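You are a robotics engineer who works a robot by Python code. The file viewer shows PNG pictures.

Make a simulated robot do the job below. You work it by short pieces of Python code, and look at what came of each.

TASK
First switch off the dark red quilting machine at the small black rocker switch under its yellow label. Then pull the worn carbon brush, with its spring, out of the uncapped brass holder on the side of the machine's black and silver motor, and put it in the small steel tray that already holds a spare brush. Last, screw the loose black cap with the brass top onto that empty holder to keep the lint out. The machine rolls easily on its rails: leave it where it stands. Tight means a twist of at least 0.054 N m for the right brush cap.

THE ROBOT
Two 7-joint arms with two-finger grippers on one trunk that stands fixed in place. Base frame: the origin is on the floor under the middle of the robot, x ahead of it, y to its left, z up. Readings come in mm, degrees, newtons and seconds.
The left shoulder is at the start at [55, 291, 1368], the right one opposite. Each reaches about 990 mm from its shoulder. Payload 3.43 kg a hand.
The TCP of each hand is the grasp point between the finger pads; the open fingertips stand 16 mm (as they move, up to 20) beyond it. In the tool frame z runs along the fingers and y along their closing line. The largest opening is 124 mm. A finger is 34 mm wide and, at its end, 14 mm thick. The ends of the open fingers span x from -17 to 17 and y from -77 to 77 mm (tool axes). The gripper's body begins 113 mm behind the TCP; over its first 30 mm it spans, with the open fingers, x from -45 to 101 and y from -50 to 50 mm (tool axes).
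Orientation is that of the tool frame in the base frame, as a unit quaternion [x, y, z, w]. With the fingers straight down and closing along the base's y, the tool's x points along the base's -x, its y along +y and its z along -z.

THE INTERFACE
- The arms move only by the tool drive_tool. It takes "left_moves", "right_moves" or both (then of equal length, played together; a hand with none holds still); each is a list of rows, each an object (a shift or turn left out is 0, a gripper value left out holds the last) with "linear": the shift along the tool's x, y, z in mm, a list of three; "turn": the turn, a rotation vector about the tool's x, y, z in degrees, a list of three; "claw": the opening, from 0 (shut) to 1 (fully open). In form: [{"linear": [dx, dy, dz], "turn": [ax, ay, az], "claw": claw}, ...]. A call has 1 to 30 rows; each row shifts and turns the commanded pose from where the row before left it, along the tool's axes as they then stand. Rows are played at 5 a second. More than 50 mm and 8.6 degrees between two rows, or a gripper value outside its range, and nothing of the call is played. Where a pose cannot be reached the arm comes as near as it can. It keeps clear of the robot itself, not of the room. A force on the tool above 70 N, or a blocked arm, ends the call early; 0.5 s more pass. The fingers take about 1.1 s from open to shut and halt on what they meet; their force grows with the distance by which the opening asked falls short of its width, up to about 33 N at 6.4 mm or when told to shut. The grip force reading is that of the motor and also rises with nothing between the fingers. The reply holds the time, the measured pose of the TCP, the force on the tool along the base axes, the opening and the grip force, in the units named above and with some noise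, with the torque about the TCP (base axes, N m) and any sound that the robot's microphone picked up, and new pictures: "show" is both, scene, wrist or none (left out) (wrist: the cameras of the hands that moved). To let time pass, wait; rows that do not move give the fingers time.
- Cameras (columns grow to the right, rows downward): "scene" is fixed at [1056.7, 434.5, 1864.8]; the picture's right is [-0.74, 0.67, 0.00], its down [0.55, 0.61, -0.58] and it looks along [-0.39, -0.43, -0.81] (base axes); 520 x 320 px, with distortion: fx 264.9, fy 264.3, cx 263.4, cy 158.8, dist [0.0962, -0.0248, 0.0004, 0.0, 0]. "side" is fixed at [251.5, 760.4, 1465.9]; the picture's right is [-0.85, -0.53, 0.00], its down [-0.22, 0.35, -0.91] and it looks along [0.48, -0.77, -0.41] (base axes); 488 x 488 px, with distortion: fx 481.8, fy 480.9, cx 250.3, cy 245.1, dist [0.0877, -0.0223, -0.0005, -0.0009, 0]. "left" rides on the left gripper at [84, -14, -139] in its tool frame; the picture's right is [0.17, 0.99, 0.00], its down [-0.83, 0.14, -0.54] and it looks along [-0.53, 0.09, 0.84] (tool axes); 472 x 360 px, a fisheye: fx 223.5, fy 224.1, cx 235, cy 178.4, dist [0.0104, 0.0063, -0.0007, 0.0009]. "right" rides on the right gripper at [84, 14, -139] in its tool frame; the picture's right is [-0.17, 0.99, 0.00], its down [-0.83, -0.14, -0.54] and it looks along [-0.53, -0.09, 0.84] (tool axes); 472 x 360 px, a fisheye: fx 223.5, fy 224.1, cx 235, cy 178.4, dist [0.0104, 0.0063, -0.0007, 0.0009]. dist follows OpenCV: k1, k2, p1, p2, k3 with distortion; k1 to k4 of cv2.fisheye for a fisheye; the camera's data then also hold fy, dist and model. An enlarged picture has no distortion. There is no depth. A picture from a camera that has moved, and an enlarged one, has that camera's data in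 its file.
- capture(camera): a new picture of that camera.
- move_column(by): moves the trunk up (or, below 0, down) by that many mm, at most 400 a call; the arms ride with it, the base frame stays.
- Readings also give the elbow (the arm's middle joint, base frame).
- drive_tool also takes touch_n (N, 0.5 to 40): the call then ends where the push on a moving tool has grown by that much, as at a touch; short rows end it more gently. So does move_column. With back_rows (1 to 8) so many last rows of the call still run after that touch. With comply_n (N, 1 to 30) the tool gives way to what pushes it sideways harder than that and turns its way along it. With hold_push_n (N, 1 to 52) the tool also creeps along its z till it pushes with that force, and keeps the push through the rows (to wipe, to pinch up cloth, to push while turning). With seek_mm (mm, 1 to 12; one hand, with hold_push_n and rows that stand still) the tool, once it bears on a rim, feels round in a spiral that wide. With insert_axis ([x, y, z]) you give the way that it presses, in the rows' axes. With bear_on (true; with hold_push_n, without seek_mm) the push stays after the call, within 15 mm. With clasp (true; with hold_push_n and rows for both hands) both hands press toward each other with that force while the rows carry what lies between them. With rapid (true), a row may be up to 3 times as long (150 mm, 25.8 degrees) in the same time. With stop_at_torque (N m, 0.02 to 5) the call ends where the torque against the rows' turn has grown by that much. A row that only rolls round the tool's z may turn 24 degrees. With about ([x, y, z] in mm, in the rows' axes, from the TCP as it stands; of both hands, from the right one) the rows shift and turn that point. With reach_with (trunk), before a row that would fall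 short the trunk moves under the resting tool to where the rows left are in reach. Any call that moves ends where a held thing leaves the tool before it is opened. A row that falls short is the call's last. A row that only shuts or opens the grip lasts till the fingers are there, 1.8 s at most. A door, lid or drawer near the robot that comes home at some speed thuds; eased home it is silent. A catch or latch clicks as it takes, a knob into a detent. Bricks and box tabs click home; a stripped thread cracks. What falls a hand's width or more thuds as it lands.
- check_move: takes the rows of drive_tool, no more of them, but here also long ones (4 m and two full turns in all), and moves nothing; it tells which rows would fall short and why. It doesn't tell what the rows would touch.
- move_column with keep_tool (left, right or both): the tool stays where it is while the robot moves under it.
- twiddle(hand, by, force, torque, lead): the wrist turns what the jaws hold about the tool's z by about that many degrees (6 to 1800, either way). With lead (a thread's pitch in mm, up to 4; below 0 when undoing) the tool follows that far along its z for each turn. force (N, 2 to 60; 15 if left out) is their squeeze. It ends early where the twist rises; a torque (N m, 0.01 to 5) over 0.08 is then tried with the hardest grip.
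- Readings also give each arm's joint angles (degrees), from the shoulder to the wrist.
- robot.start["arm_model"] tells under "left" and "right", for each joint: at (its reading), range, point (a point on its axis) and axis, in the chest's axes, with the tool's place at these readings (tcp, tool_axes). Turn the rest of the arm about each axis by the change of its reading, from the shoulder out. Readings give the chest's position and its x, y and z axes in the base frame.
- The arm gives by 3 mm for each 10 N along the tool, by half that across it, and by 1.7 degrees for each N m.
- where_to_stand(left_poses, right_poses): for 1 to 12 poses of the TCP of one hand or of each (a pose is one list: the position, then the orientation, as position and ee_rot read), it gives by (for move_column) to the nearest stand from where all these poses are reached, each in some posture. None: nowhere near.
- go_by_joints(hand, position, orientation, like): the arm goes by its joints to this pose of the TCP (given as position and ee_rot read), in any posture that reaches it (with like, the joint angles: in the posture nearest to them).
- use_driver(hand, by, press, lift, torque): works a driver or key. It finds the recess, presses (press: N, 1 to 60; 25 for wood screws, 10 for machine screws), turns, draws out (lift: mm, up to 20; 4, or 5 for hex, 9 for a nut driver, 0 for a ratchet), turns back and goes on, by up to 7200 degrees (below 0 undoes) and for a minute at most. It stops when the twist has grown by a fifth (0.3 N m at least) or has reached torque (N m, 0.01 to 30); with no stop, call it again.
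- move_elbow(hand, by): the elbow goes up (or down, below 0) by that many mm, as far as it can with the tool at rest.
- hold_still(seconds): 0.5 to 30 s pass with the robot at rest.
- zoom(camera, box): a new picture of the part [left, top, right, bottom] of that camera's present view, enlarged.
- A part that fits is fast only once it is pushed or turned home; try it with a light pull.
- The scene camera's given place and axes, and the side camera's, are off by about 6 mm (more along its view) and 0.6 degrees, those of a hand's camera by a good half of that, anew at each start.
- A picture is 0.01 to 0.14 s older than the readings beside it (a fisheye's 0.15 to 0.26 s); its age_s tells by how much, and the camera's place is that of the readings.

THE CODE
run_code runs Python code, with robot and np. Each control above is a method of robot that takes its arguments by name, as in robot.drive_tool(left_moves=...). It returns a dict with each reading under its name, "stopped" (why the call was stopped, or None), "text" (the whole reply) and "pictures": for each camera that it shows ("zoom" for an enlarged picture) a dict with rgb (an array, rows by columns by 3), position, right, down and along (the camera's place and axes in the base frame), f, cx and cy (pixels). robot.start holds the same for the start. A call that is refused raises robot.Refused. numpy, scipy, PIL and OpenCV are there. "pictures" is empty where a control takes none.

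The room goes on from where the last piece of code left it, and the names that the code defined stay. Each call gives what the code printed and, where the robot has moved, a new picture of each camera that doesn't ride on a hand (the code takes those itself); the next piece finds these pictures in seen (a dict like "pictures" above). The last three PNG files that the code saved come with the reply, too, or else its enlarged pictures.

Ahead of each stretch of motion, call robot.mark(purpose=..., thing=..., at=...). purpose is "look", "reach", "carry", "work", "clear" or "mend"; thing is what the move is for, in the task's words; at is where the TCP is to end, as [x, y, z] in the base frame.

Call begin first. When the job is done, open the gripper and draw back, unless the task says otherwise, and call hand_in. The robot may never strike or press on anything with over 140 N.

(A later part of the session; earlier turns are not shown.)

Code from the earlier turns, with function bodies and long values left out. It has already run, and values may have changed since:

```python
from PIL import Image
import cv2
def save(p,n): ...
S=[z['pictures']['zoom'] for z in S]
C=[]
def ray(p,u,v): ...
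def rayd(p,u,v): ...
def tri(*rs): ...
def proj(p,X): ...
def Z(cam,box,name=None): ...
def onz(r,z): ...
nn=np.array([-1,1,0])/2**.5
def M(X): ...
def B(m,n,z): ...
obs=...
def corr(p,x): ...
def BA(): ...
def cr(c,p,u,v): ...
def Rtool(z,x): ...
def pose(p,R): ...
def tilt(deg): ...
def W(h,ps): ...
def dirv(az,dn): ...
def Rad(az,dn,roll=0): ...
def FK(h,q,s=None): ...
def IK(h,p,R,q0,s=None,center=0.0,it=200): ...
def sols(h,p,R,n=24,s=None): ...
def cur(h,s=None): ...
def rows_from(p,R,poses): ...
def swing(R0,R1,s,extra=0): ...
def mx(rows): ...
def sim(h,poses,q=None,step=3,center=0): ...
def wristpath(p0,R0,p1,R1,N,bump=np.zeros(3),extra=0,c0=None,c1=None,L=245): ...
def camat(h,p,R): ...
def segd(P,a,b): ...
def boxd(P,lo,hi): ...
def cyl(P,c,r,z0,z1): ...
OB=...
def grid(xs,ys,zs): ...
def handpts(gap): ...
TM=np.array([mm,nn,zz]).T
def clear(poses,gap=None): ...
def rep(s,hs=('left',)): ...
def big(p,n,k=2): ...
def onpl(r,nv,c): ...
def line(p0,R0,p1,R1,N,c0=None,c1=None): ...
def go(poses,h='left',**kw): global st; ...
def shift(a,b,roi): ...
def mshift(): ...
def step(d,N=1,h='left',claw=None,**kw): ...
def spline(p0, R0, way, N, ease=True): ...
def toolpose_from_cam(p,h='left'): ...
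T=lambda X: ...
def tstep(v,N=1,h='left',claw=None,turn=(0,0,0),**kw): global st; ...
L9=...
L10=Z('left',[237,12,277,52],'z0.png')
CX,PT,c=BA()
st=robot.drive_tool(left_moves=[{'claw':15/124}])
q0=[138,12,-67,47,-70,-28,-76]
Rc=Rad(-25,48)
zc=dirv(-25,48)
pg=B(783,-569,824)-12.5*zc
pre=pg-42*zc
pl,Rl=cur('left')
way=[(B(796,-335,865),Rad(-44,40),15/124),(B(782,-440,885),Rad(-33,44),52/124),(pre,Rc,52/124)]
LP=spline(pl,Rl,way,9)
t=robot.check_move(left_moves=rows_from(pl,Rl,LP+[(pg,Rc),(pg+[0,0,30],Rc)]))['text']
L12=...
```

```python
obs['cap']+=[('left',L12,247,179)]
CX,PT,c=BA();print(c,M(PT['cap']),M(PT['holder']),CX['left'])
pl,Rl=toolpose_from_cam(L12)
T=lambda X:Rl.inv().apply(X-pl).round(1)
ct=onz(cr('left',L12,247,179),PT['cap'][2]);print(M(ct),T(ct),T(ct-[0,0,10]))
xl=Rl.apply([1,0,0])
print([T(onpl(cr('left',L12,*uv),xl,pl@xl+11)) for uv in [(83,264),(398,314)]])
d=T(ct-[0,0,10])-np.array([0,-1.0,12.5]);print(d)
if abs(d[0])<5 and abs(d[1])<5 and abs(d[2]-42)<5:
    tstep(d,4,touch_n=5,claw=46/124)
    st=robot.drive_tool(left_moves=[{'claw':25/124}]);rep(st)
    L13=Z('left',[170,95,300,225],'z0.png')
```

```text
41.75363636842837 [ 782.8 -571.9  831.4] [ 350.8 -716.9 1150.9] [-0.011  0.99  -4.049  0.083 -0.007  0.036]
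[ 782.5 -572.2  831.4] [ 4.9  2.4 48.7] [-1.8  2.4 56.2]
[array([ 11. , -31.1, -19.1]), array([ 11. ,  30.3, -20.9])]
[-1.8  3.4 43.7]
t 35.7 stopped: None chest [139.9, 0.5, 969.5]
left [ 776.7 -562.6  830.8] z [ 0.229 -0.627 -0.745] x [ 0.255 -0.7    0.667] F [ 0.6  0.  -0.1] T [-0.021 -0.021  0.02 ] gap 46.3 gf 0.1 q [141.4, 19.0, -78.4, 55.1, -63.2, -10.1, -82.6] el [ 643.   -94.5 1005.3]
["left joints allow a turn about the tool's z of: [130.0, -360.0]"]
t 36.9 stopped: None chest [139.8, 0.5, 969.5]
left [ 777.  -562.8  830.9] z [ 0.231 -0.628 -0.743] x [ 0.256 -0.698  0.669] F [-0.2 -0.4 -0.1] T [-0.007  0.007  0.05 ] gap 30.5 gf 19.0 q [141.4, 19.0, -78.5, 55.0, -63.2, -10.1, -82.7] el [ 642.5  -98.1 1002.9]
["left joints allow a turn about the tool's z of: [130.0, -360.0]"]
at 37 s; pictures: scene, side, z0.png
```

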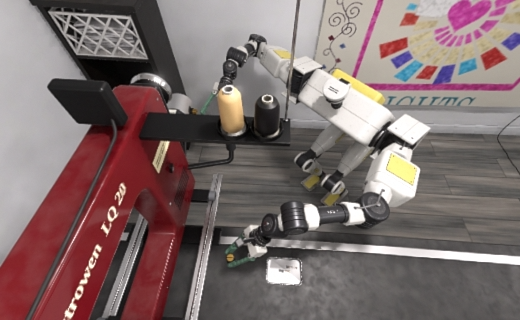

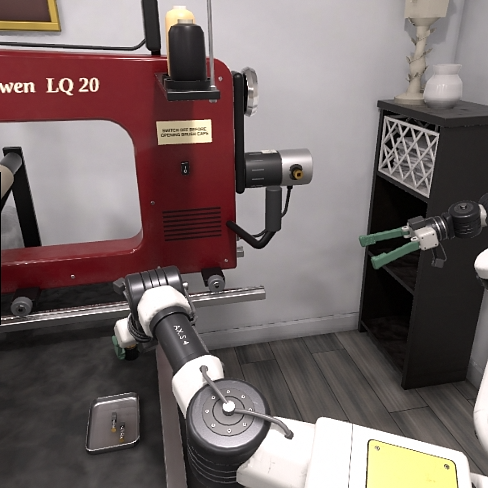

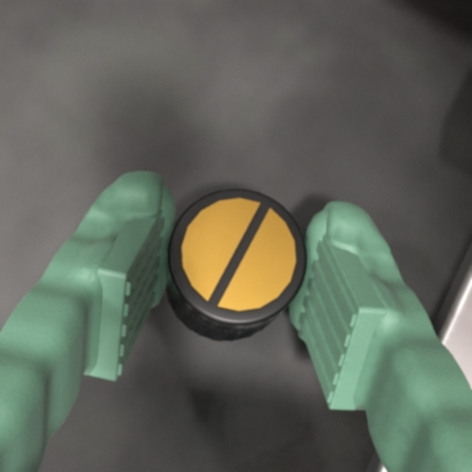

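```python
def fkpose(h='left'):
    p,R,_,_=FK(h,st[h+'_joint angles']);return p,R
pl,Rl=cur('left');print(M(fkpose()[0]))
cap0=ct.copy()
spot=B(775,-255,cap0[2])
dd=spot-cap0
way=[(pl+B(-2,20,30),Rc,None),(pl+dd*.5+B(0,0,42),Rc,None),(pl+dd+B(0,-15,30),Rc,None),(pl+dd+B(0,0,7),Rc,None)]
LP=spline(pl,Rl,way,12);print(mx(rows_from(pl,Rl,LP)));clear(LP,31)
print([M(p[0]-pl+cap0-[0,0,30]).round(0).tolist() for p in LP])
pin=spot-[0,0,11]
RG=[(pin-12.5*dirv(-25,d),Rad(-25,d),40/124) for d in np.linspace(48,90,7)]
q=sim('left',LP+RG,center=3)
print(robot.check_move(left_moves=rows_from(pl,Rl,LP+RG+[(RG[-1][0]+[0,0,40],RG[-1][1])]))['text'])
```

```text
[ 778.2 -562.5  830.7]
(np.float64(34.83553569467329), np.float64(0.08382519390026692))
{'rail': (44, 0), 'carriage': (36, 0), 'table': (9, 11), 'strip': (10, 11), 'tray': (26, 8)}
[[781.0, -564.0, 818.0], [780.0, -544.0, 833.0], [780.0, -516.0, 838.0], [780.0, -483.0, 841.0], [779.0, -449.0, 843.0], [779.0, -415.0, 843.0], [778.0, -382.0, 843.0], [777.0, -348.0, 842.0], [776.0, -314.0, 839.0], [775.0, -285.0, 835.0], [775.0, -263.0, 824.0], [775.0, -255.0, 808.0]]
0 [143.  20. -78.  57. -65. -10. -82.] err 0.0 0.0 tcp [ 776. -555.  847.] wr [ 720. -401. 1029.] el [ 647.  -91. 1012.]
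3 [143.  32. -73.  76. -72. -12. -75.] err 0.0 0.0 tcp [ 774. -474.  870.] wr [ 718. -320. 1053.] el [ 681.  -14. 1011.]
6 [141.  47. -70.  94. -76. -10. -70.] err 0.0 0.0 tcp [ 773. -373.  872.] wr [ 716. -219. 1055.] el [698.  82. 999.]
9 [139.  61. -67. 108. -76.  -5. -68.] err 0.0 0.0 tcp [ 770. -275.  864.] wr [ 714. -122. 1046.] el [692. 177. 985.]
12 [135.  67. -66. 112. -72.  -6. -70.] err 0.0 0.0 tcp [ 772. -247.  830.] wr [ 716.  -93. 1012.] el [683. 213. 968.]
15 [158.  51. -93.  94. -84.   9. -70.] err 0.0 0.0 tcp [ 774. -251.  832.] wr [ 743. -168. 1061.] el [ 686.  122. 1059.]
18 [ 170.   28. -127.   70.  -84.   35.  -81.] err 5.1 0.3 tcp [ 775. -255.  833.] wr [ 777. -256. 1074.] el [ 637.   -5. 1143.]
left hand would fall short: row 19, 20 (row 19: joint 1, 5 at its end (1 is at the shoulder); short by 1.0 mm and 5.0 degrees; the last pose is in reach with the trunk moved by 50.0 mm; with reach_with the robot looks for a place from which the rows are in reach)
at 37 s; pictures: scene, side
```

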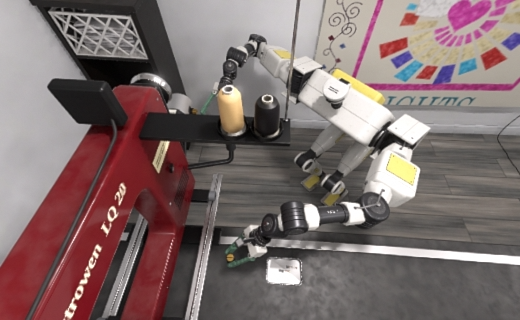

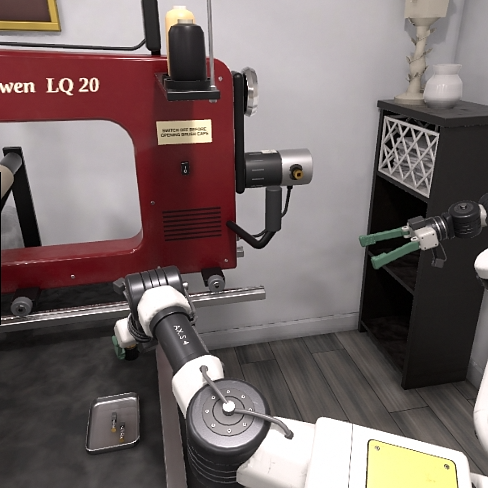

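```python
def stand(by):
    s=dict(st);f=by/400
    a=np.radians(44.8+(20.5-44.8)*f)
    s['chest position']=[139.5+(36.9-139.5)*f,0.5,969.5+by];s['chest axes']=[[np.cos(a),0,-np.sin(a)],[0,1,0],[np.sin(a),0,np.cos(a)]];return s
for by in (0,50,100):
  for mn in ((775,-255),(775,-270),(810,-265),(673,-450),(673,-420),(748,-455)):
    q,e,a=IK('left',B(*mn,833),Rad(-25,90),[160,28,-110,70,-80,35,-81],stand(by),center=5,it=100);print(by,mn,q.round(0),round(e,1),round(a,1))
  for ro in (-30,0,90):
    q,e,a=IK('left',B(351,-700,1151),Rad(-45,0,ro),[141,-4,-56,83,-36,-44,-87],stand(by),center=5,it=100);print(by,'holder',ro,q.round(0),round(e,1),round(a,1))
```

```text
0 (775, -255) [ 170.   28. -127.   70.  -84.   35.  -81.] 5.0 0.3
0 (775, -270) [ 170.   25. -128.   67.  -84.   37.  -82.] 0.0 0.0
0 (810, -265) [ 168.   22. -134.   57.  -84.   42.  -90.] 0.0 0.0
0 (673, -450) [ 167.   -7. -147.   46.  -67.   63.  -66.] 0.0 0.0
0 (673, -420) [ 166.    1. -132.   51.  -80.   49.  -73.] 0.0 0.0
0 (748, -455) [ 159.   -7. -147.   30.  -78.   67.  -82.] 46.4 5.6
0 holder -30 [136.  -6. -53.  83. -34. -46. -64.] 0.0 0.0
0 holder 0 [140.  -4. -57.  83. -34. -43. -88.] 0.0 0.0
0 holder 90 [ 158.    1.  -82.   84.  -27.  -34. -153.] 0.0 0.0
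50 (775, -255) [ 160.   29. -121.   69.  -84.   29.  -81.] 0.0 0.0
50 (775, -270) [ 159.   26. -122.   65.  -84.   30.  -82.] 0.0 0.0
50 (810, -265) [ 158.   24. -127.   55.  -84.   34.  -90.] 0.0 0.0
50 (673, -450) [ 158.   -6. -145.   44.  -66.   58.  -65.] 0.0 0.0
50 (673, -420) [ 157.    2. -127.   49.  -80.   42.  -73.] 0.0 0.0
50 (748, -455) [ 150.   -7. -147.   24.  -77.   63.  -84.] 32.6 3.9
50 holder -30 [129.  -4. -58.  86. -27. -45. -68.] 0.0 0.0
50 holder 0 [133.  -2. -63.  86. -26. -43. -91.] 0.0 0.0
50 holder 90 [ 153.    2.  -89.   86.  -19.  -36. -153.] 0.0 0.0
100 (775, -255) [ 149.   30. -115.   66.  -84.   22.  -82.] 0.0 0.0
100 (775, -270) [ 149.   27. -116.   62.  -84.   23.  -83.] 0.0 0.0
100 (810, -265) [ 148.   24. -120.   51.  -84.   28.  -92.] 0.0 0.0
100 (673, -450) [ 149.   -6. -145.   41.  -63.   56.  -64.] 0.0 0.0
100 (673, -420) [ 148.    2. -126.   46.  -78.   38.  -73.] 0.0 0.0
100 (748, -455) [ 141.   -8. -147.   21.  -72.   62.  -81.] 39.1 5.0
100 holder -30 [122.  -2. -63.  87. -18. -43. -72.] 0.0 0.0
100 holder 0 [126.   0. -69.  87. -17. -42. -95.] 0.0 0.0
100 holder 90 [ 149.    2.  -97.   87.  -11.  -37. -154.] 0.0 0.0
at 37 s; pictures: none, as the robot has not moved
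```

```python
robot.mark(purpose="carry",thing="black cap with the brass top",at=(pl+dd).round(0).tolist())
zg=830.8
way=[(pl+B(-2,20,30),Rc,None),(pl+dd*.5+B(0,0,42),Rc,None),(pl+dd+B(0,-20,32),Rc,None),(pl+dd+B(0,0,18),Rc,None)]
go(spline(pl,Rl,way,11))
st=robot.move_column(by=70,keep_tool='both');rep(st,('left','right'))
L14=Z('left',[170,95,300,225],'z0.png')
p,R=cur('left')
print(robot.check_move(left_moves=rows_from(p,R,RG+[(RG[-1][0]+[0,0,30],RG[-1][1])]))['text'])
```

```text
t 40.1 stopped: None chest [139.8, 0.5, 969.2]
left [ 769.1 -246.3  849.1] z [ 0.231 -0.628 -0.743] x [ 0.256 -0.698  0.669] F [ 0.4 -1.1 -0.2] T [-0.064  0.007 -0.01 ] gap 30.5 gf 19.3 q [141.9, 66.9, -72.5, 112.1, -72.0, -3.6, -68.5] el [681.1 216.  987.7]
["left joints allow a turn about the tool's z of: [100.0, -240.0]"]
t 41.9 stopped: None chest [116.4, -0.2, 1046.4]
left [ 768.5 -245.2  848. ] z [ 0.231 -0.626 -0.745] x [ 0.256 -0.699  0.667] F [-0.1  0.1 -0.4] T [-0.     0.014  0.03 ] gap 30.5 gf 19.2 q [130.9, 67.0, -78.4, 110.0, -60.5, -8.9, -74.2] el [ 667.4  224.7 1039.8]
right [ 142.8 -707.   927.7] z [ 0.918 -0.197 -0.343] x [-0.335  0.075 -0.939] F [ 0.8 -0.1  0.5] T [-0.014  0.014 -0.03 ] gap 123.9 gf 0.0 q [139.3, 100.8, -95.0, 131.3, -23.3, 2.6, 90.1] el [-413.2 -540.6 1025.5]
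every row is in reach
at 42 s; pictures: scene, side, z0.png
```

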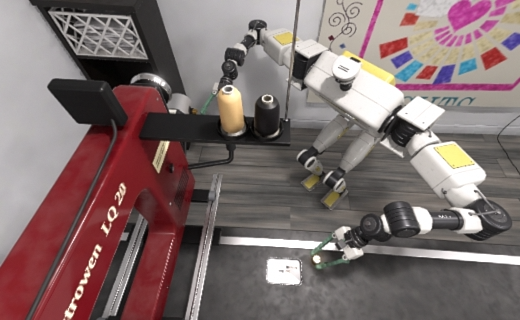

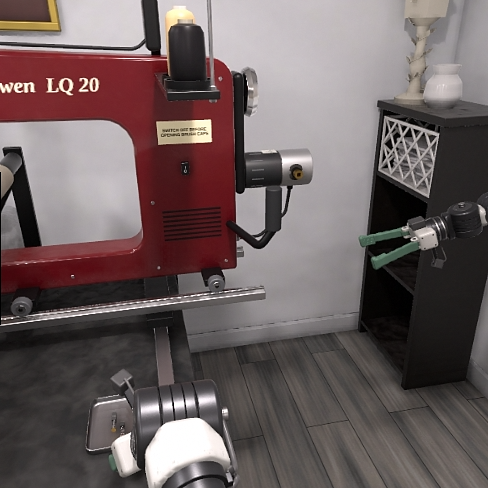

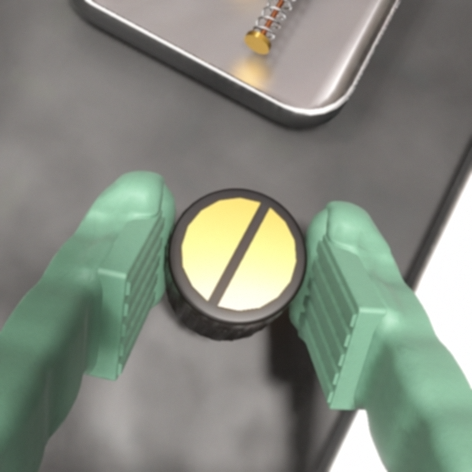

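```python
p,R=cur('left')
go([(p+[0,0,-dz],R) for dz in (5,10,14,16.5,18)],touch_n=3)
p14,R14=toolpose_from_cam(L14)
ctool=R14.inv().apply(onz(cr('left',L14,237,255),p14[2]+0.6)-p14);print('cap top in tool',ctool)
p,R=cur('left')
ctop=p+R.apply([ctool[0],0,ctool[2]]);print(M(ctop))
pin=ctop-[0,0,10]
off=p-(pin-12.5*dirv(-25,48))
print(off)
RG=[(p,R,44/124)]+[(pin-12.5*dirv(-25,48+42*s)+off*(1-s)+np.array([0,0,-3])*s*s,Rad(-25,48+42*s),44/124) for s in np.linspace(0,1,8)[1:]]
robot.mark(purpose="reach",thing="black cap with the brass top",at=RG[-1][0].round(0).tolist())
clear(RG)
go(RG)
L15=Z('left',[170,95,300,225],'z0.png')
C15=Z('scene',[295,240,345,280],'z1.png')
S15=Z('side',[90,425,160,488],'z2.png')
```

```text
t 43.6 stopped: None chest [116.4, -0.2, 1046.4]
left [ 769.6 -245.6  830.9] z [ 0.228 -0.629 -0.743] x [ 0.255 -0.698  0.669] F [0.  0.1 0.9] T [-0.007 -0.007 -0.01 ] gap 30.5 gf 19.4 q [128.7, 67.3, -78.9, 110.2, -58.3, -10.1, -75.2] el [ 666.   229.8 1031.8]
["left joints allow a turn about the tool's z of: [100.0, -250.0]"]
cap top in tool [ 5.289 -0.557  3.889]
[ 771.9 -251.8  831.5]
[ 1.659 -0.775  0.062]
{'table': (2, 0), 'strip': (2, 2), 'tray': (26, 4)}
t 46.1 stopped: None chest [116.2, -0.0, 1046.7]
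left [ 770.8 -251.1  828.7] z [-0.002 -0.001 -1.   ] x [ 0.343 -0.939  0.   ] F [-0.2  0.4 -0.4] T [-0.028 -0.014  0.   ] gap 43.7 gf 0.0 q [154.5, 30.2, -116.5, 67.3, -84.8, 24.0, -81.5] el [ 647.5    4.  1156.8]
["left joints allow a turn about the tool's z of: [100.0, -250.0]"]
at 46 s; pictures: scene, side, z0.png, z1.png, z2.png
```

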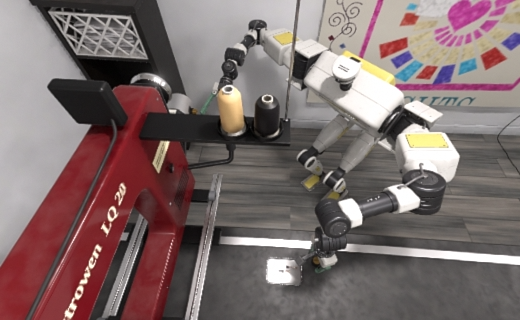

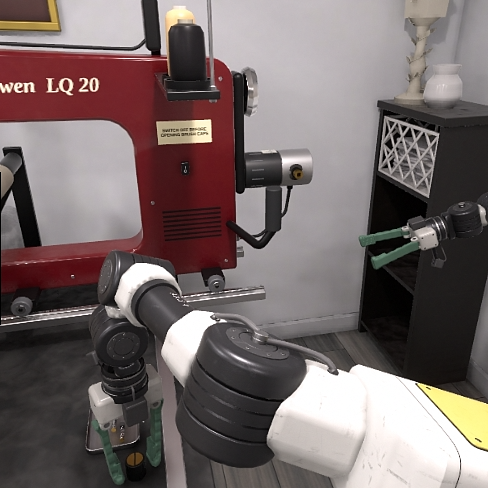

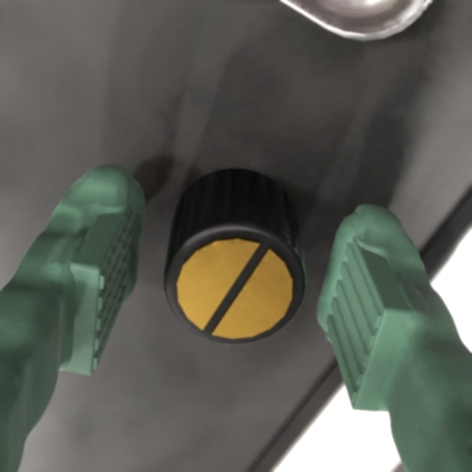

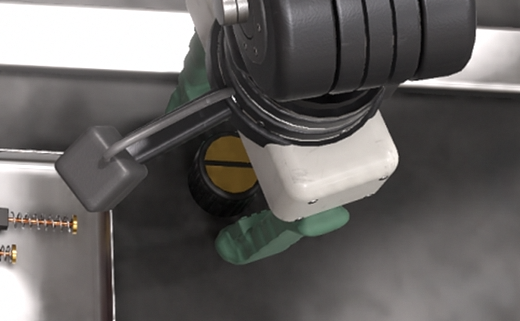

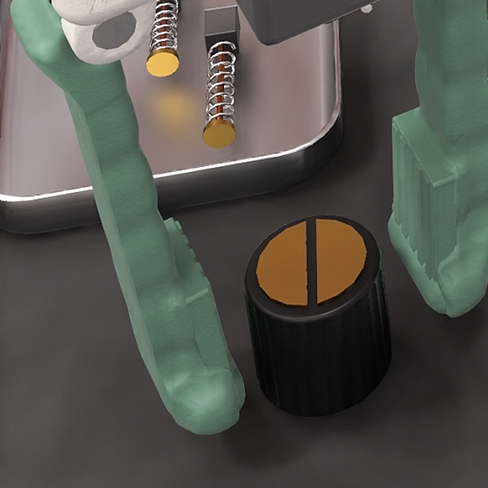

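```python
pl,Rl=toolpose_from_cam(L15);print(M(pl),M(fkpose()[0]))
T=lambda X:Rl.inv().apply(X-pl).round(1)
xl,yl,zl=Rl.as_matrix().T
for z in (-5,-3,-1): print('cap top',T(onpl(cr('left',L15,235,288),zl,pl@zl+z)), 'dia',np.linalg.norm(onpl(cr('left',L15,164,277),zl,pl@zl+z+2)-onpl(cr('left',L15,306,288),zl,pl@zl+z+2)))
for uv in [(100,268),(92,372),(387,313),(355,408)]: print(T(onpl(cr('left',L15,*uv),zl,pl@zl-20)))
print('side',T(onz(cr('side',S15,311,262),831.4)),M(onz(cr('side',S15,311,262),831.4)),'scene',M(onz(cr('scene',C15,232,164),831.4)))
for uv in [(392,119),(434,183)]: print('pad side',T(onpl(cr('side',S15,*uv),yl,pl@yl+27)))
for uv in [(176,220),(212,289)]: print('pad side',T(onpl(cr('side',S15,*uv),yl,pl@yl-27)))
```

```text
[ 772.2 -251.4  829.4] [ 771.8 -251.5  829.7]
cap top [ 2.1 -0.4 -5. ] dia 30.97637535194595
cap top [ 0.9 -0.2 -3. ] dia 31.417497669979156
cap top [-0.3 -0.  -1. ] dia 31.8586199880124
[ 11.2 -27.8 -20. ]
[-13.8 -27.7 -20. ]
[ 10.3  28.4 -20. ]
[-14.2  28.3 -20. ]
side [ 0.2 -2.4 -2.1] [ 774.5 -250.8  831.4] scene [ 774.3 -250.5  831.4]
pad side [ 20.6  27.  -12.5]
pad side [ -5.8  27.  -14.9]
pad side [ 18.7 -27.  -13.4]
pad side [ -6.2 -27.  -14.5]
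at 46 s; pictures: none, as the robot has not moved
```

```python
st=robot.drive_tool(left_moves=[{'claw':20/124}]);rep(st)
L16=Z('left',[170,95,300,225])
H=PT['holder'].copy();print(M(H))
Rh=Rad(-45,0,-35)
pre=H+nn*46
pl,Rl=cur('left')
way=[(pl+B(-5,-3,35),Rad(-25,84),None),(B(620,-360,985),Rad(-32,48,-12),None),(B(420,-490,1115),Rad(-42,12,-28),None),(B(353,-590,1149),Rad(-45,1,-35),None),(pre,Rh,None)]
LP=spline(pl,Rl,way,23);print(mx(rows_from(pl,Rl,LP)));clear(LP,31)
ins=[(H+nn*15,Rad(-45,0,r),None) for r in (-35,-15,5,25,45,65,85)]
clear(ins,40)
t=robot.check_move(left_moves=rows_from(pl,Rl,LP+ins))['text'];print(t)
sim('left',LP,center=3)
save(L16,'z0.png')
```

```text
t 46.9 stopped: None chest [116.3, -0.3, 1046.7]
left [ 770.5 -252.2  829.6] z [-0.002 -0.001 -1.   ] x [ 0.341 -0.94   0.   ] F [-0.1  0.2  0.5] T [-0.021 -0.021  0.05 ] gap 30.6 gf 31.7 q [154.5, 30.1, -116.5, 67.1, -84.8, 24.0, -81.5] el [ 650.1    3.5 1156.8]
["left joints allow a turn about the tool's z of: [100.0, -250.0]"]
[ 350.8 -716.9 1150.9]
(np.float64(37.46836571809763), np.float64(5.5889260800841205))
{'grip': (19, 22), 'bar': (63, 17), 'body': (116, 22), 'motor': (47, 22), 'table': (24, 0), 'strip': (12, 0), 'tray': (29, 0)}
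{'grip': (9, 0), 'bar': (52, 2), 'body': (103, 3), 'motor': (16, 0)}
every row is in reach
0 [ 156.   33. -115.   71.  -84.   23.  -79.] err 0.0 0.0 tcp [ 769. -253.  847.] wr [ 765. -242. 1092.] el [ 649.   20. 1166.]
3 [ 160.   43. -103.   91.  -78.   16.  -63.] err 0.0 0.0 tcp [ 727. -283.  917.] wr [ 708. -204. 1148.] el [ 658.   95. 1173.]
6 [158.  46. -91. 108. -70.   4. -43.] err 0.0 0.0 tcp [ 647. -341.  967.] wr [ 615. -200. 1165.] el [ 662.  109. 1164.]
9 [155.  44. -83. 118. -65.  -7. -30.] err 0.0 0.0 tcp [ 573. -389. 1018.] wr [ 544. -203. 1175.] el [ 663.   92. 1159.]
12 [153.  38. -76. 123. -61. -19. -19.] err 0.0 0.0 tcp [ 496. -433. 1070.] wr [ 476. -215. 1180.] el [ 659.   51. 1159.]
15 [149.  28. -73. 123. -56. -36. -15.] err 0.0 0.0 tcp [ 426. -484. 1112.] wr [ 413. -246. 1168.] el [ 644.  -14. 1148.]
18 [142.  16. -71. 114. -44. -47. -24.] err 0.0 0.0 tcp [ 362. -559. 1144.] wr [ 359. -315. 1162.] el [ 613.  -94. 1118.]
21 [138.   7. -74.  97. -24. -44. -43.] err 0.0 0.0 tcp [ 351. -653. 1151.] wr [ 351. -408. 1152.] el [ 578. -149. 1085.]
22 [137.   5. -74.  93. -22. -43. -46.] err 0.0 0.0 tcp [ 351. -671. 1151.] wr [ 351. -426. 1151.] el [ 569. -158. 1082.]
at 47 s; pictures: scene, side, z0.png
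```

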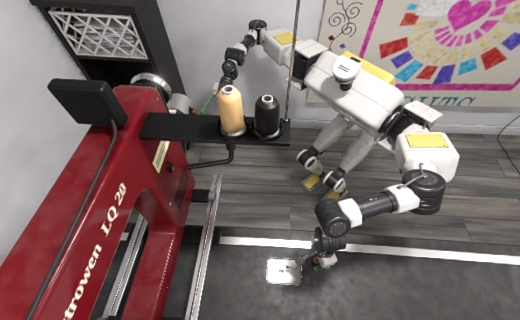

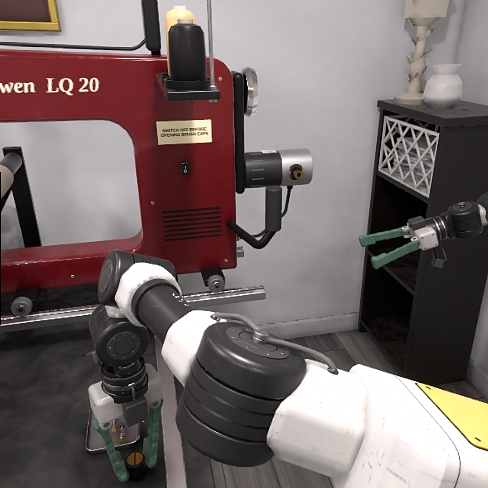

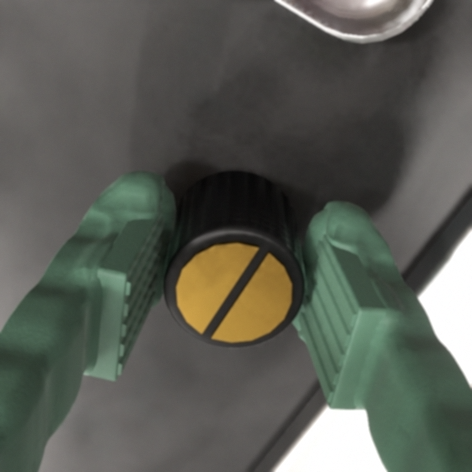

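```python
robot.mark(purpose="carry",thing="black cap with the brass top",at=pre.round(0).tolist())
go(LP,show='wrist')
big(st['pictures']['left'],'l.png')
L17=Z('left',[185,100,285,200],'z0.png')
R17=Z('right',[260,235,320,295],'z1.png')
```

```text
t 52.0 stopped: None chest [116.5, -0.1, 1046.0]
left [ 352.  -671.2 1151.5] z [ 0.001 -1.    -0.002] x [ 0.572 -0.001  0.821] F [-0.4  0.9  0.7] T [-0.021 -0.007 -0.02 ] gap 30.6 gf 32.3 q [143.9, 5.2, -82.2, 92.6, -20.1, -41.1, -37.8] el [ 568.9 -149.6 1121.4]
["left joints allow a turn about the tool's z of: [160.0, -130.0]"]
at 52 s; pictures: scene, side, l.png, z0.png, z1.png
```

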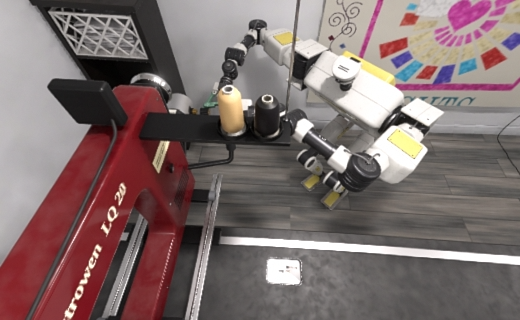

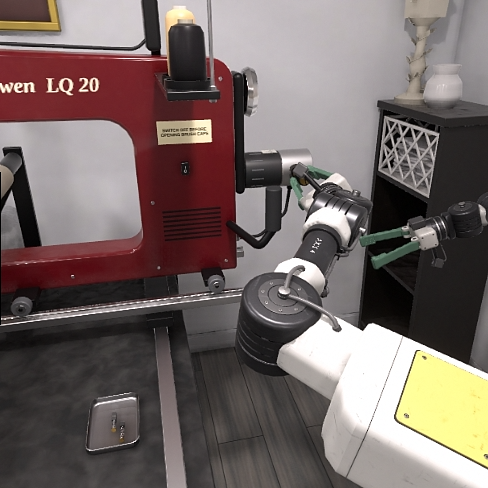

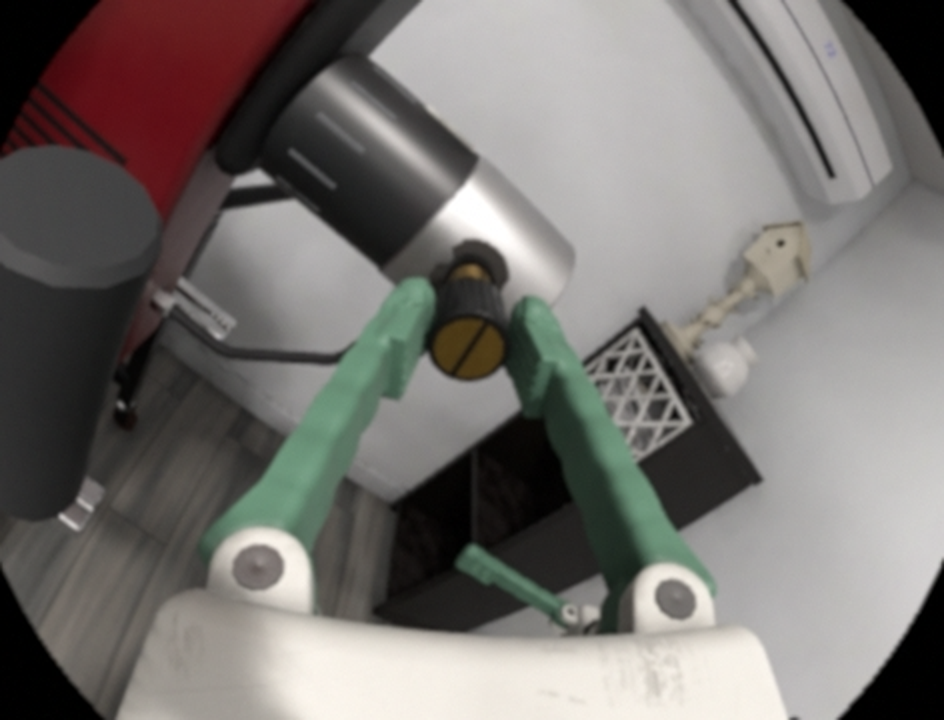

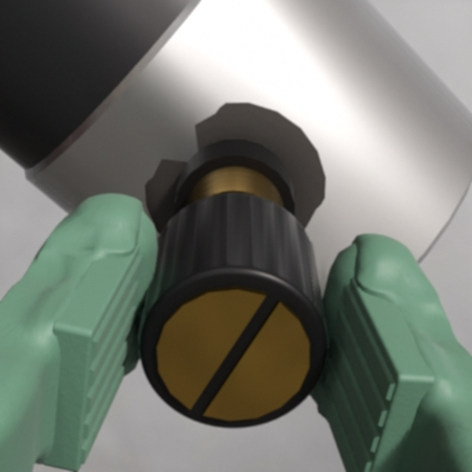

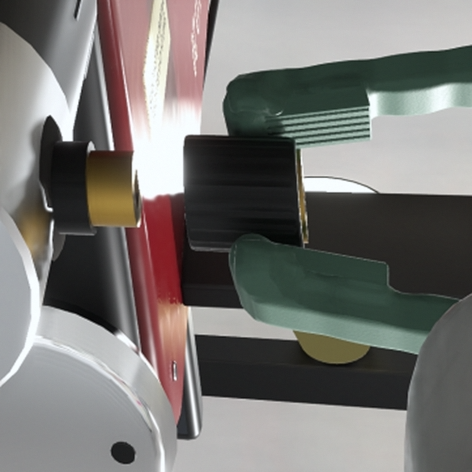

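```python
L18=Z('left',[205,115,265,195]);R18=Z('right',[262,240,307,285]);C18=Z('scene',[180,100,220,125])
def circ(c,ax,r,n=72):
    u=np.cross(ax,[0.1,0.2,1]);u/=np.linalg.norm(u);v=np.cross(ax,u);a=np.linspace(0,2*np.pi,n)
    return c+r*(np.outer(np.cos(a),u)+np.outer(np.sin(a),v))
def overlay(cam,p,cs,name,k=2):
    q=corr(p,CX[cam]);im=cv2.resize(p['rgb'],None,fx=k,fy=k,interpolation=cv2.INTER_CUBIC);im=(255*(im/255.)**.7).astype(np.uint8)
    for c,ax,r,col in cs:
        for X in circ(c,ax,r):
            u,v=(proj(q,X)+.5)*k-.5;cv2.circle(im,(int(round(u)),int(round(v))),1,col,-1)
    Image.fromarray(im).save(name)
ps=[toolpose_from_cam(robot.capture(camera='left')['pictures']['left']) for _ in range(5)]
print([M(p[0]) for p in ps])
pl,Rl=toolpose_from_cam(L18);zl=Rl.apply([0,0,1])
cs=[(H,nn,10,(0,255,0)),(H-12*nn,nn,10,(0,255,0)),(H-12*nn,nn,12.3,(0,255,255)),(pl+Rl.apply([0,-.3,-1]),zl,15.6,(255,0,0)),(pl+Rl.apply([0,-.3,29]),zl,15.6,(255,0,0))]
overlay('left',L18,cs,'z0.png');overlay('right',R18,cs,'z1.png');overlay('scene',C18,cs,'z2.png')
```

```text
[array([ 352.4, -672.4, 1150.6]), array([ 352.4, -672.4, 1150.6]), array([ 352.4, -672.4, 1150.6]), array([ 352.4, -672.4, 1150.6]), array([ 352.4, -672.4, 1150.6])]
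at 52 s; pictures: z0.png, z1.png, z2.png
```

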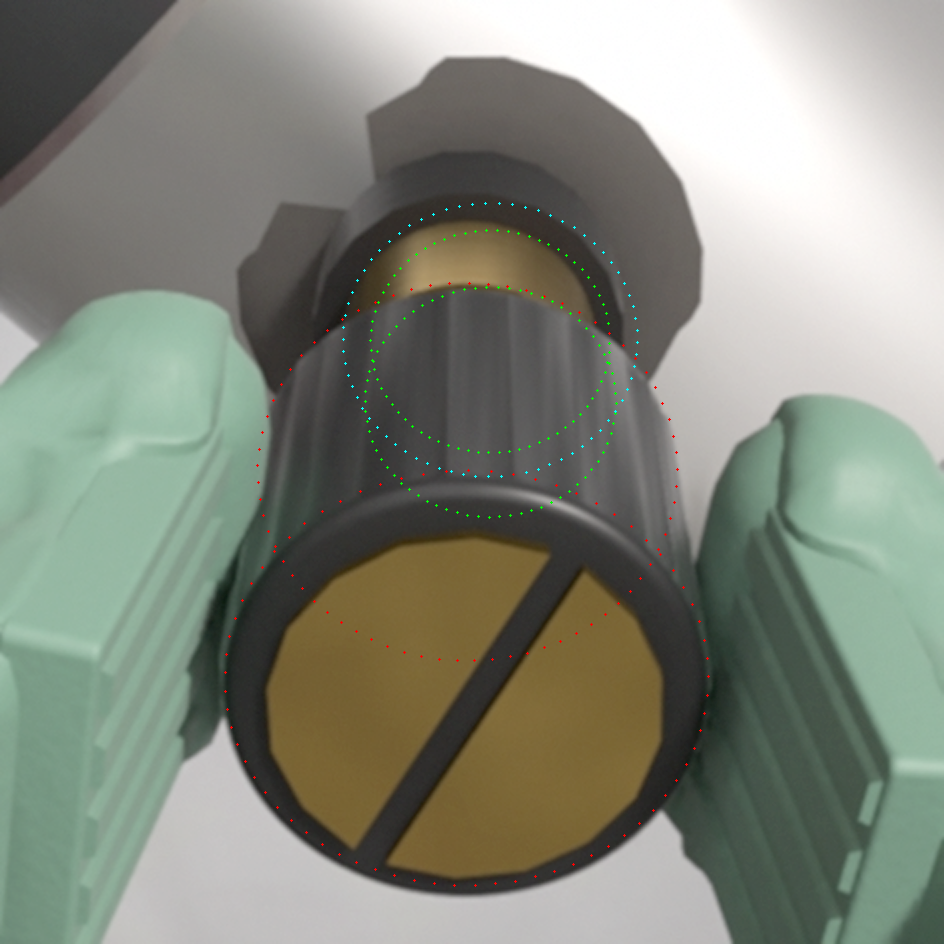

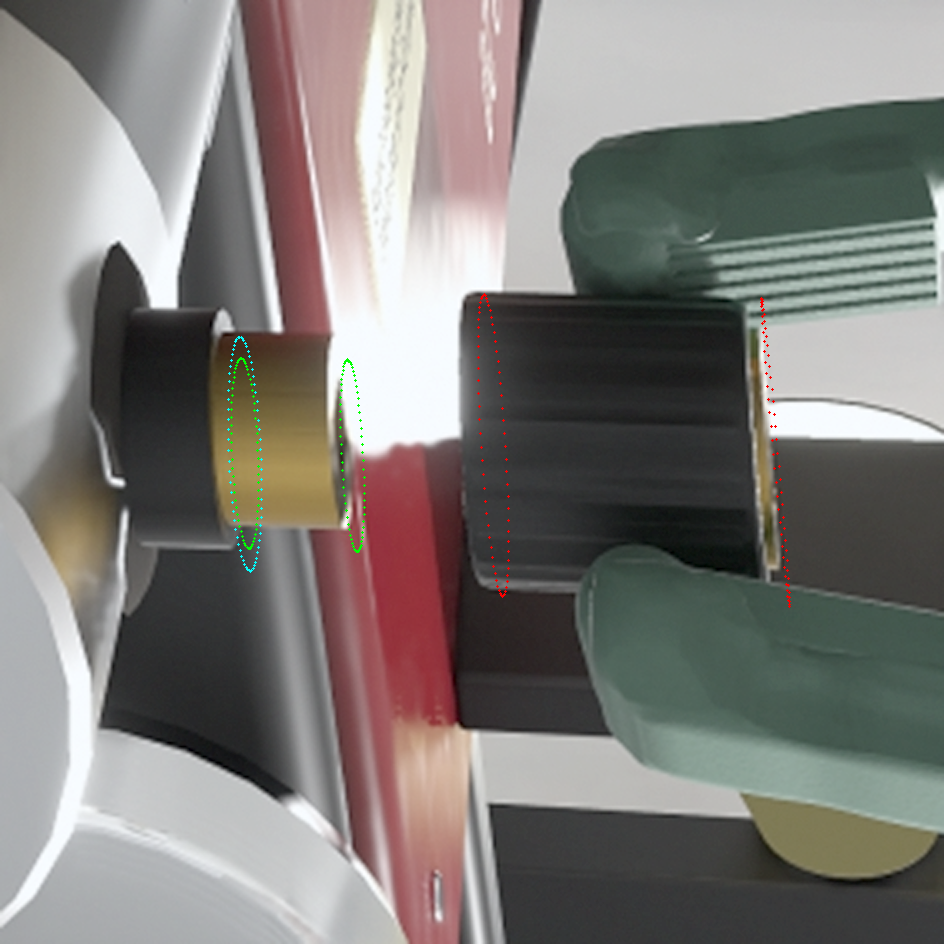

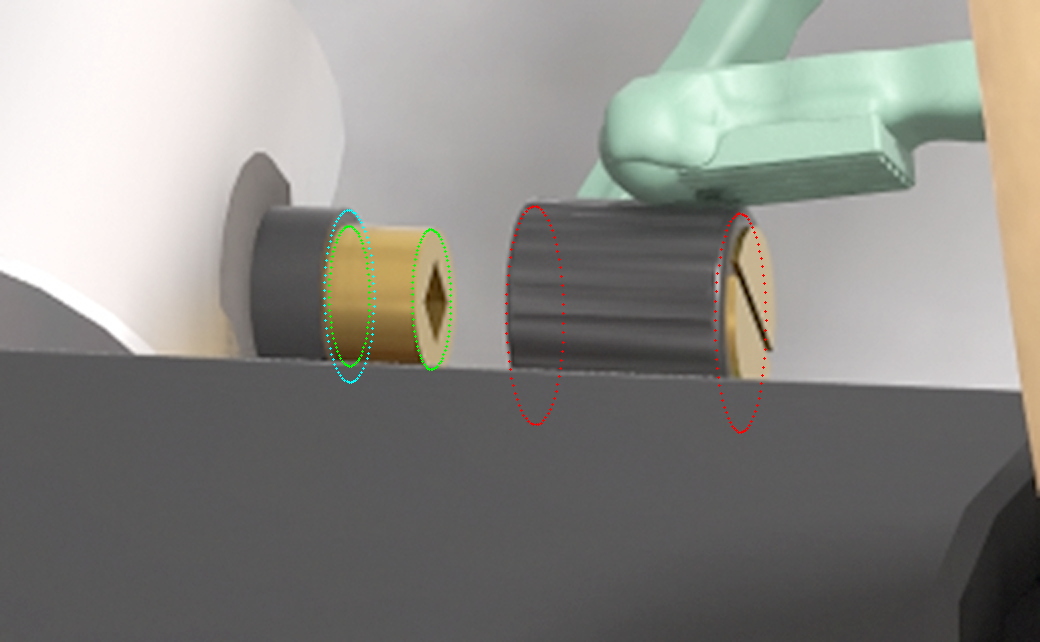

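```python
robot.mark(purpose="carry",thing="black cap with the brass top",at=(H+nn*21).round(0).tolist())
rows=[{'linear':[0.3,-0.1,5]},{'linear':[0.2,-0.1,5]},{'linear':[0,0,3]}]+[{'linear':[0,0,1.2]} for _ in range(11)]
st=robot.drive_tool(left_moves=rows,touch_n=3);rep(st);print(M(fkpose()[0]))
R19=Z('right',[262,240,307,285],'z1.png');C19=Z('scene',[180,100,220,125],'z2.png');L19=Z('left',[205,115,265,195],'z0.png')
mshift()
```

```text
t 55.1 stopped: stopped in row 13 (left hand): the force on the tool changed by as much as was asked; the commanded pose now lies on the row's line, as far along as the tool got chest [116.3, -0.4, 1046.0]
left [ 350.1 -692.6 1150.2] z [ 0.001 -1.    -0.003] x [ 0.57  -0.002  0.822] F [-1.8  0.3 -1.3] T [-0.014 -0.028 -0.04 ] gap 30.6 gf 31.6 q [143.7, 2.7, -82.9, 87.4, -18.4, -38.6, -39.6] el [ 554.2 -161.4 1121.7]
["left joints allow a turn about the tool's z of: [160.0, -120.0]", "stopped in row 13 (left hand): the force on the tool changed by as much as was asked; the commanded pose now lies on the row's line, as far along as the tool got"]
[ 351.1 -695.1 1150.4]
machine shift [0.2 0.  0. ] (np.float32(-0.07), np.float32(0.21), 0.97)
at 55 s; pictures: scene, side, z1.png, z2.png, z0.png
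```

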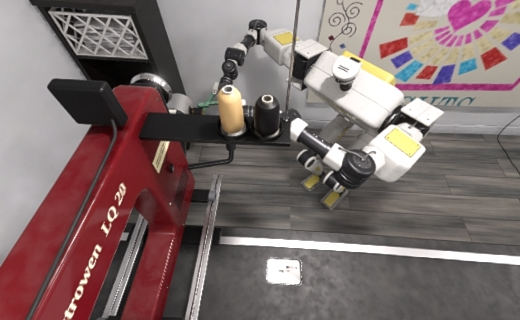

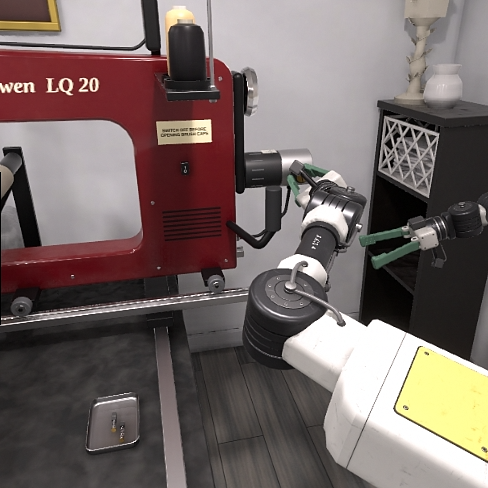

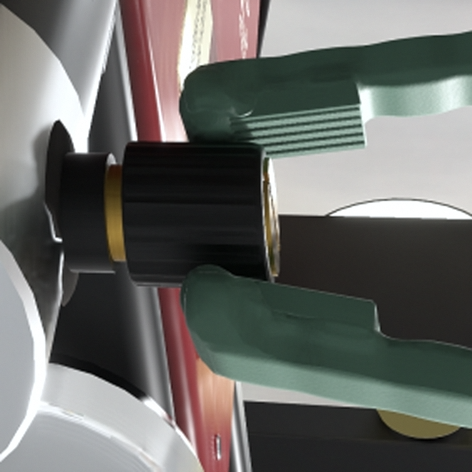

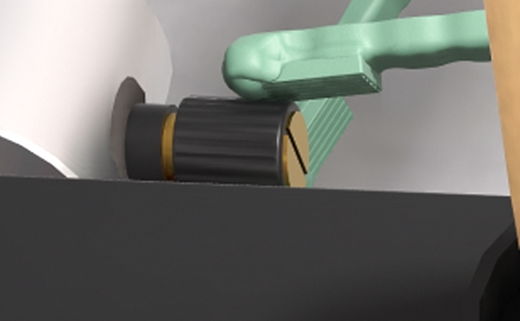

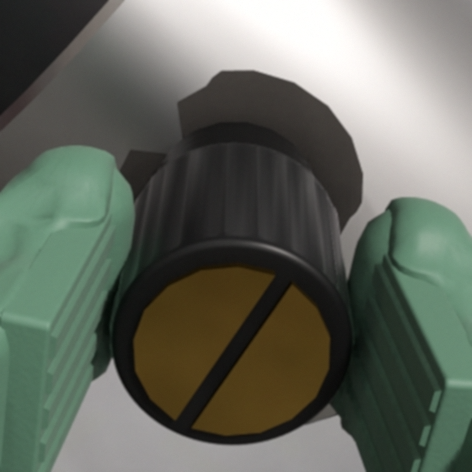

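```python
robot.mark(purpose="work",thing="black cap with the brass top",at=(H+nn*20).round(0).tolist())
def rollang():
    x=cur('left')[1].apply([1,0,0])@TM;return round(float(np.degrees(np.arctan2(-x[0],x[2]))),1)
rows=[{'linear':[-0.4,0,0]},{}]+[{'turn':[0,0,10]} for _ in range(14)]+[{},{},{}]
st=robot.drive_tool(left_moves=rows,hold_push_n=2.5,stop_at_torque=0.1);rep(st);print(M(fkpose()[0]),rollang())
R20=Z('right',[262,240,307,285],'z1.png');C20=Z('scene',[180,100,220,125],'z2.png');L20=Z('left',[205,115,265,195],'z0.png')
mshift()
```

```text
t 59.1 stopped: None chest [116.2, -0.3, 1046.0]
left [ 351.4 -694.4 1150.5] z [-0.003 -1.     0.001] x [-0.966  0.002 -0.259] F [-3.1  2.1 -0.6] T [ 0.028  0.042 -0.02 ] gap 30.3 gf 31.7 q [170.6, -3.1, -117.7, 87.8, -5.7, -33.4, -144.0] el [ 478.4 -134.9 1267.2]
["left joints allow a turn about the tool's z of: [20.0, -210.0]"]
[ 351.7 -695.6 1149.5] 105.0
machine shift [ 2.1 -0.   0. ] (np.float32(-0.97), np.float32(2.25), 0.96)
at 59 s; pictures: scene, side, z1.png, z2.png, z0.png
```

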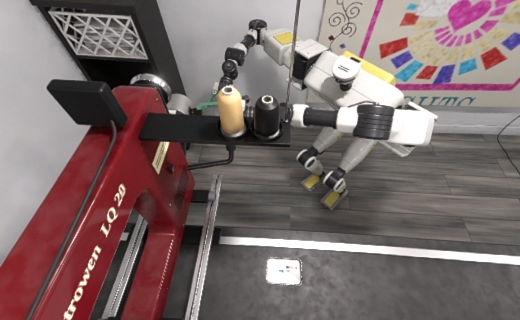

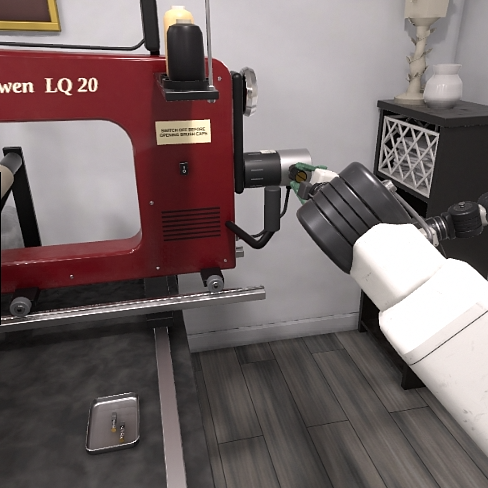

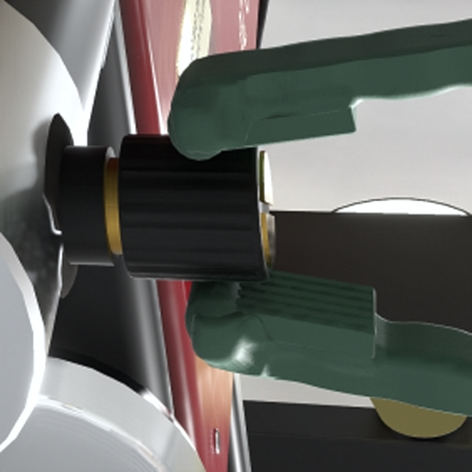

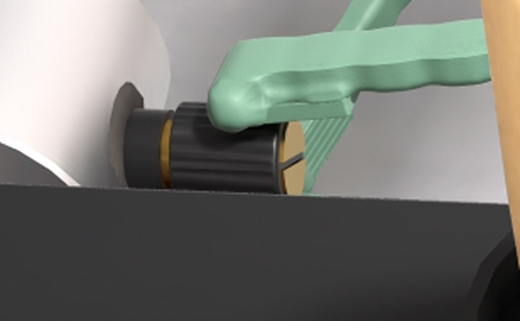

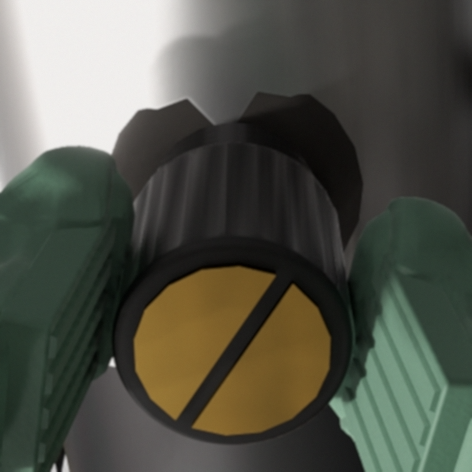

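```python
def back(deg):
    global st
    n=int(np.ceil(deg/22))
    st=robot.drive_tool(left_moves=[{'claw':41/124}]+[{'turn':[0,0,-deg/n]} for _ in range(n)]);rep(st);print(M(fkpose()[0]),rollang())
back(140)
R21=Z('right',[262,240,307,285],'z1.png');C21=Z('scene',[180,100,220,125],'z2.png');L21=Z('left',[205,115,265,195],'z0.png')
```

```text
t 61.4 stopped: None chest [115.7, 0.6, 1045.1]
left [ 353.6 -696.4 1149.8] z [ 0.    -1.    -0.003] x [ 0.577 -0.003  0.817] F [ 0.5 -0.4 -0.2] T [0.014 0.042 0.01 ] gap 40.9 gf 0.0 q [129.4, -0.7, -64.7, 86.5, -22.4, -42.5, -59.0] el [ 547.  -182.6 1033.1]
["left joints allow a turn about the tool's z of: [160.0, -70.0]"]
[ 353.3 -696.  1150.5] -35.3
at 61 s; pictures: scene, side, z1.png, z2.png, z0.png
```

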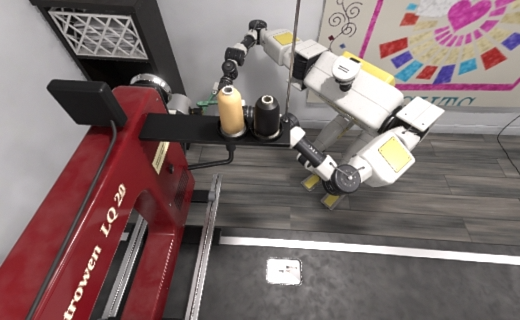

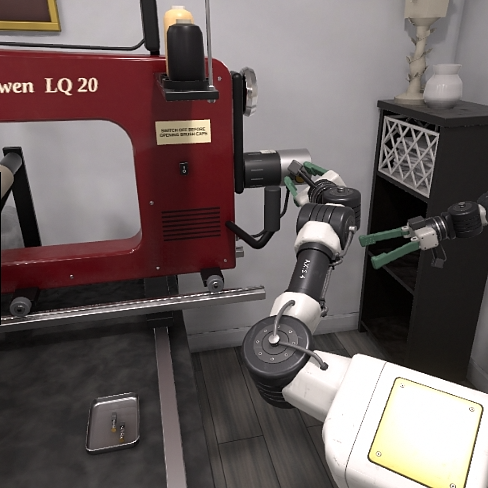

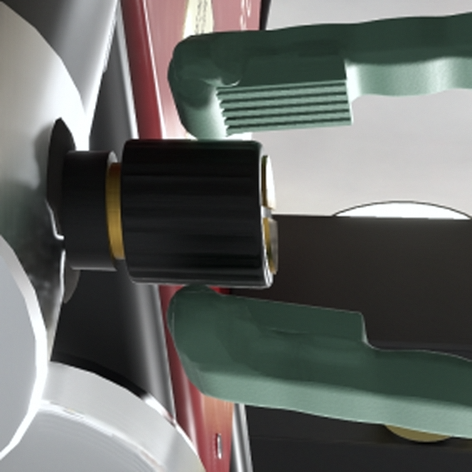

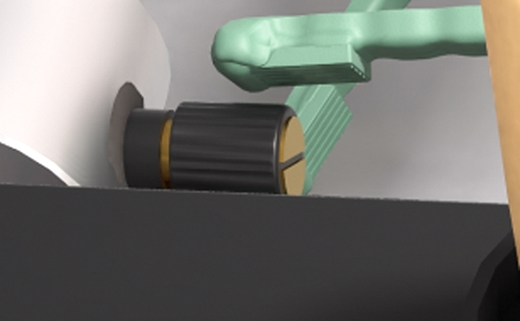

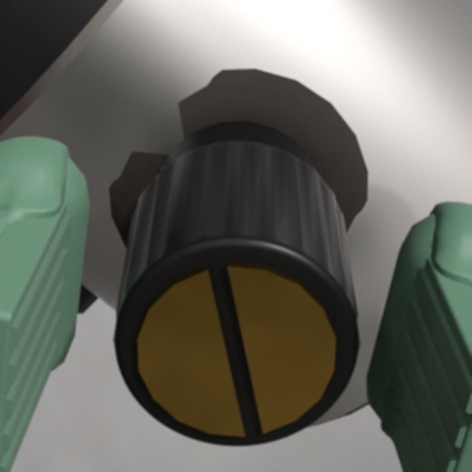

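```python
def stroke(deg,per,tq,grip=28,push=2.0):
    global st
    if grip is not None:
        st=robot.drive_tool(left_moves=[{'claw':grip/124}]);rep(st)
    n=int(round(deg/per))
    st=robot.drive_tool(left_moves=[{'turn':[0,0,deg/n]} for _ in range(n)]+[{},{},{}],hold_push_n=push,stop_at_torque=tq);rep(st);print(M(fkpose()[0]),rollang())
stroke(130,6.5,0.09)
R22=Z('right',[195,225,305,300],'z1.png');L22=Z('left',[205,115,265,195],'z0.png');R23=Z('right',[262,240,307,285],'z2.png')
mshift()
```

```text
t 62.2 stopped: None chest [115.8, 0.6, 1045.1]
left [ 353.4 -696.2 1149.7] z [ 0.    -1.    -0.002] x [ 0.57  -0.002  0.821] F [ 0.6 -0.1  0.5] T [0.    0.071 0.01 ] gap 30.7 gf 8.9 q [129.5, -0.6, -64.9, 86.6, -22.2, -42.4, -59.4] el [ 547.4 -181.9 1030.8]
["left joints allow a turn about the tool's z of: [160.0, -70.0]"]
t 67.2 stopped: None chest [115.6, 0.9, 1045.1]
left [ 351.9 -697.6 1150.5] z [ 0.004 -1.    -0.002] x [-0.996 -0.004 -0.091] F [-0.4  2.5  0.2] T [ 0.035  0.007 -0.01 ] gap 30.6 gf 8.0 q [165.8, -1.2, -111.1, 87.0, -8.6, -33.7, -140.8] el [ 500.8 -138.6 1239.3]
["left joints allow a turn about the tool's z of: [30.0, -190.0]"]
[ 351.3 -697.  1151. ] 95.2
machine shift [ 2.2 -0.   0. ] (np.float32(-0.98), np.float32(2.26), 0.96)
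at 67 s; pictures: scene, side, z1.png, z0.png, z2.png
```

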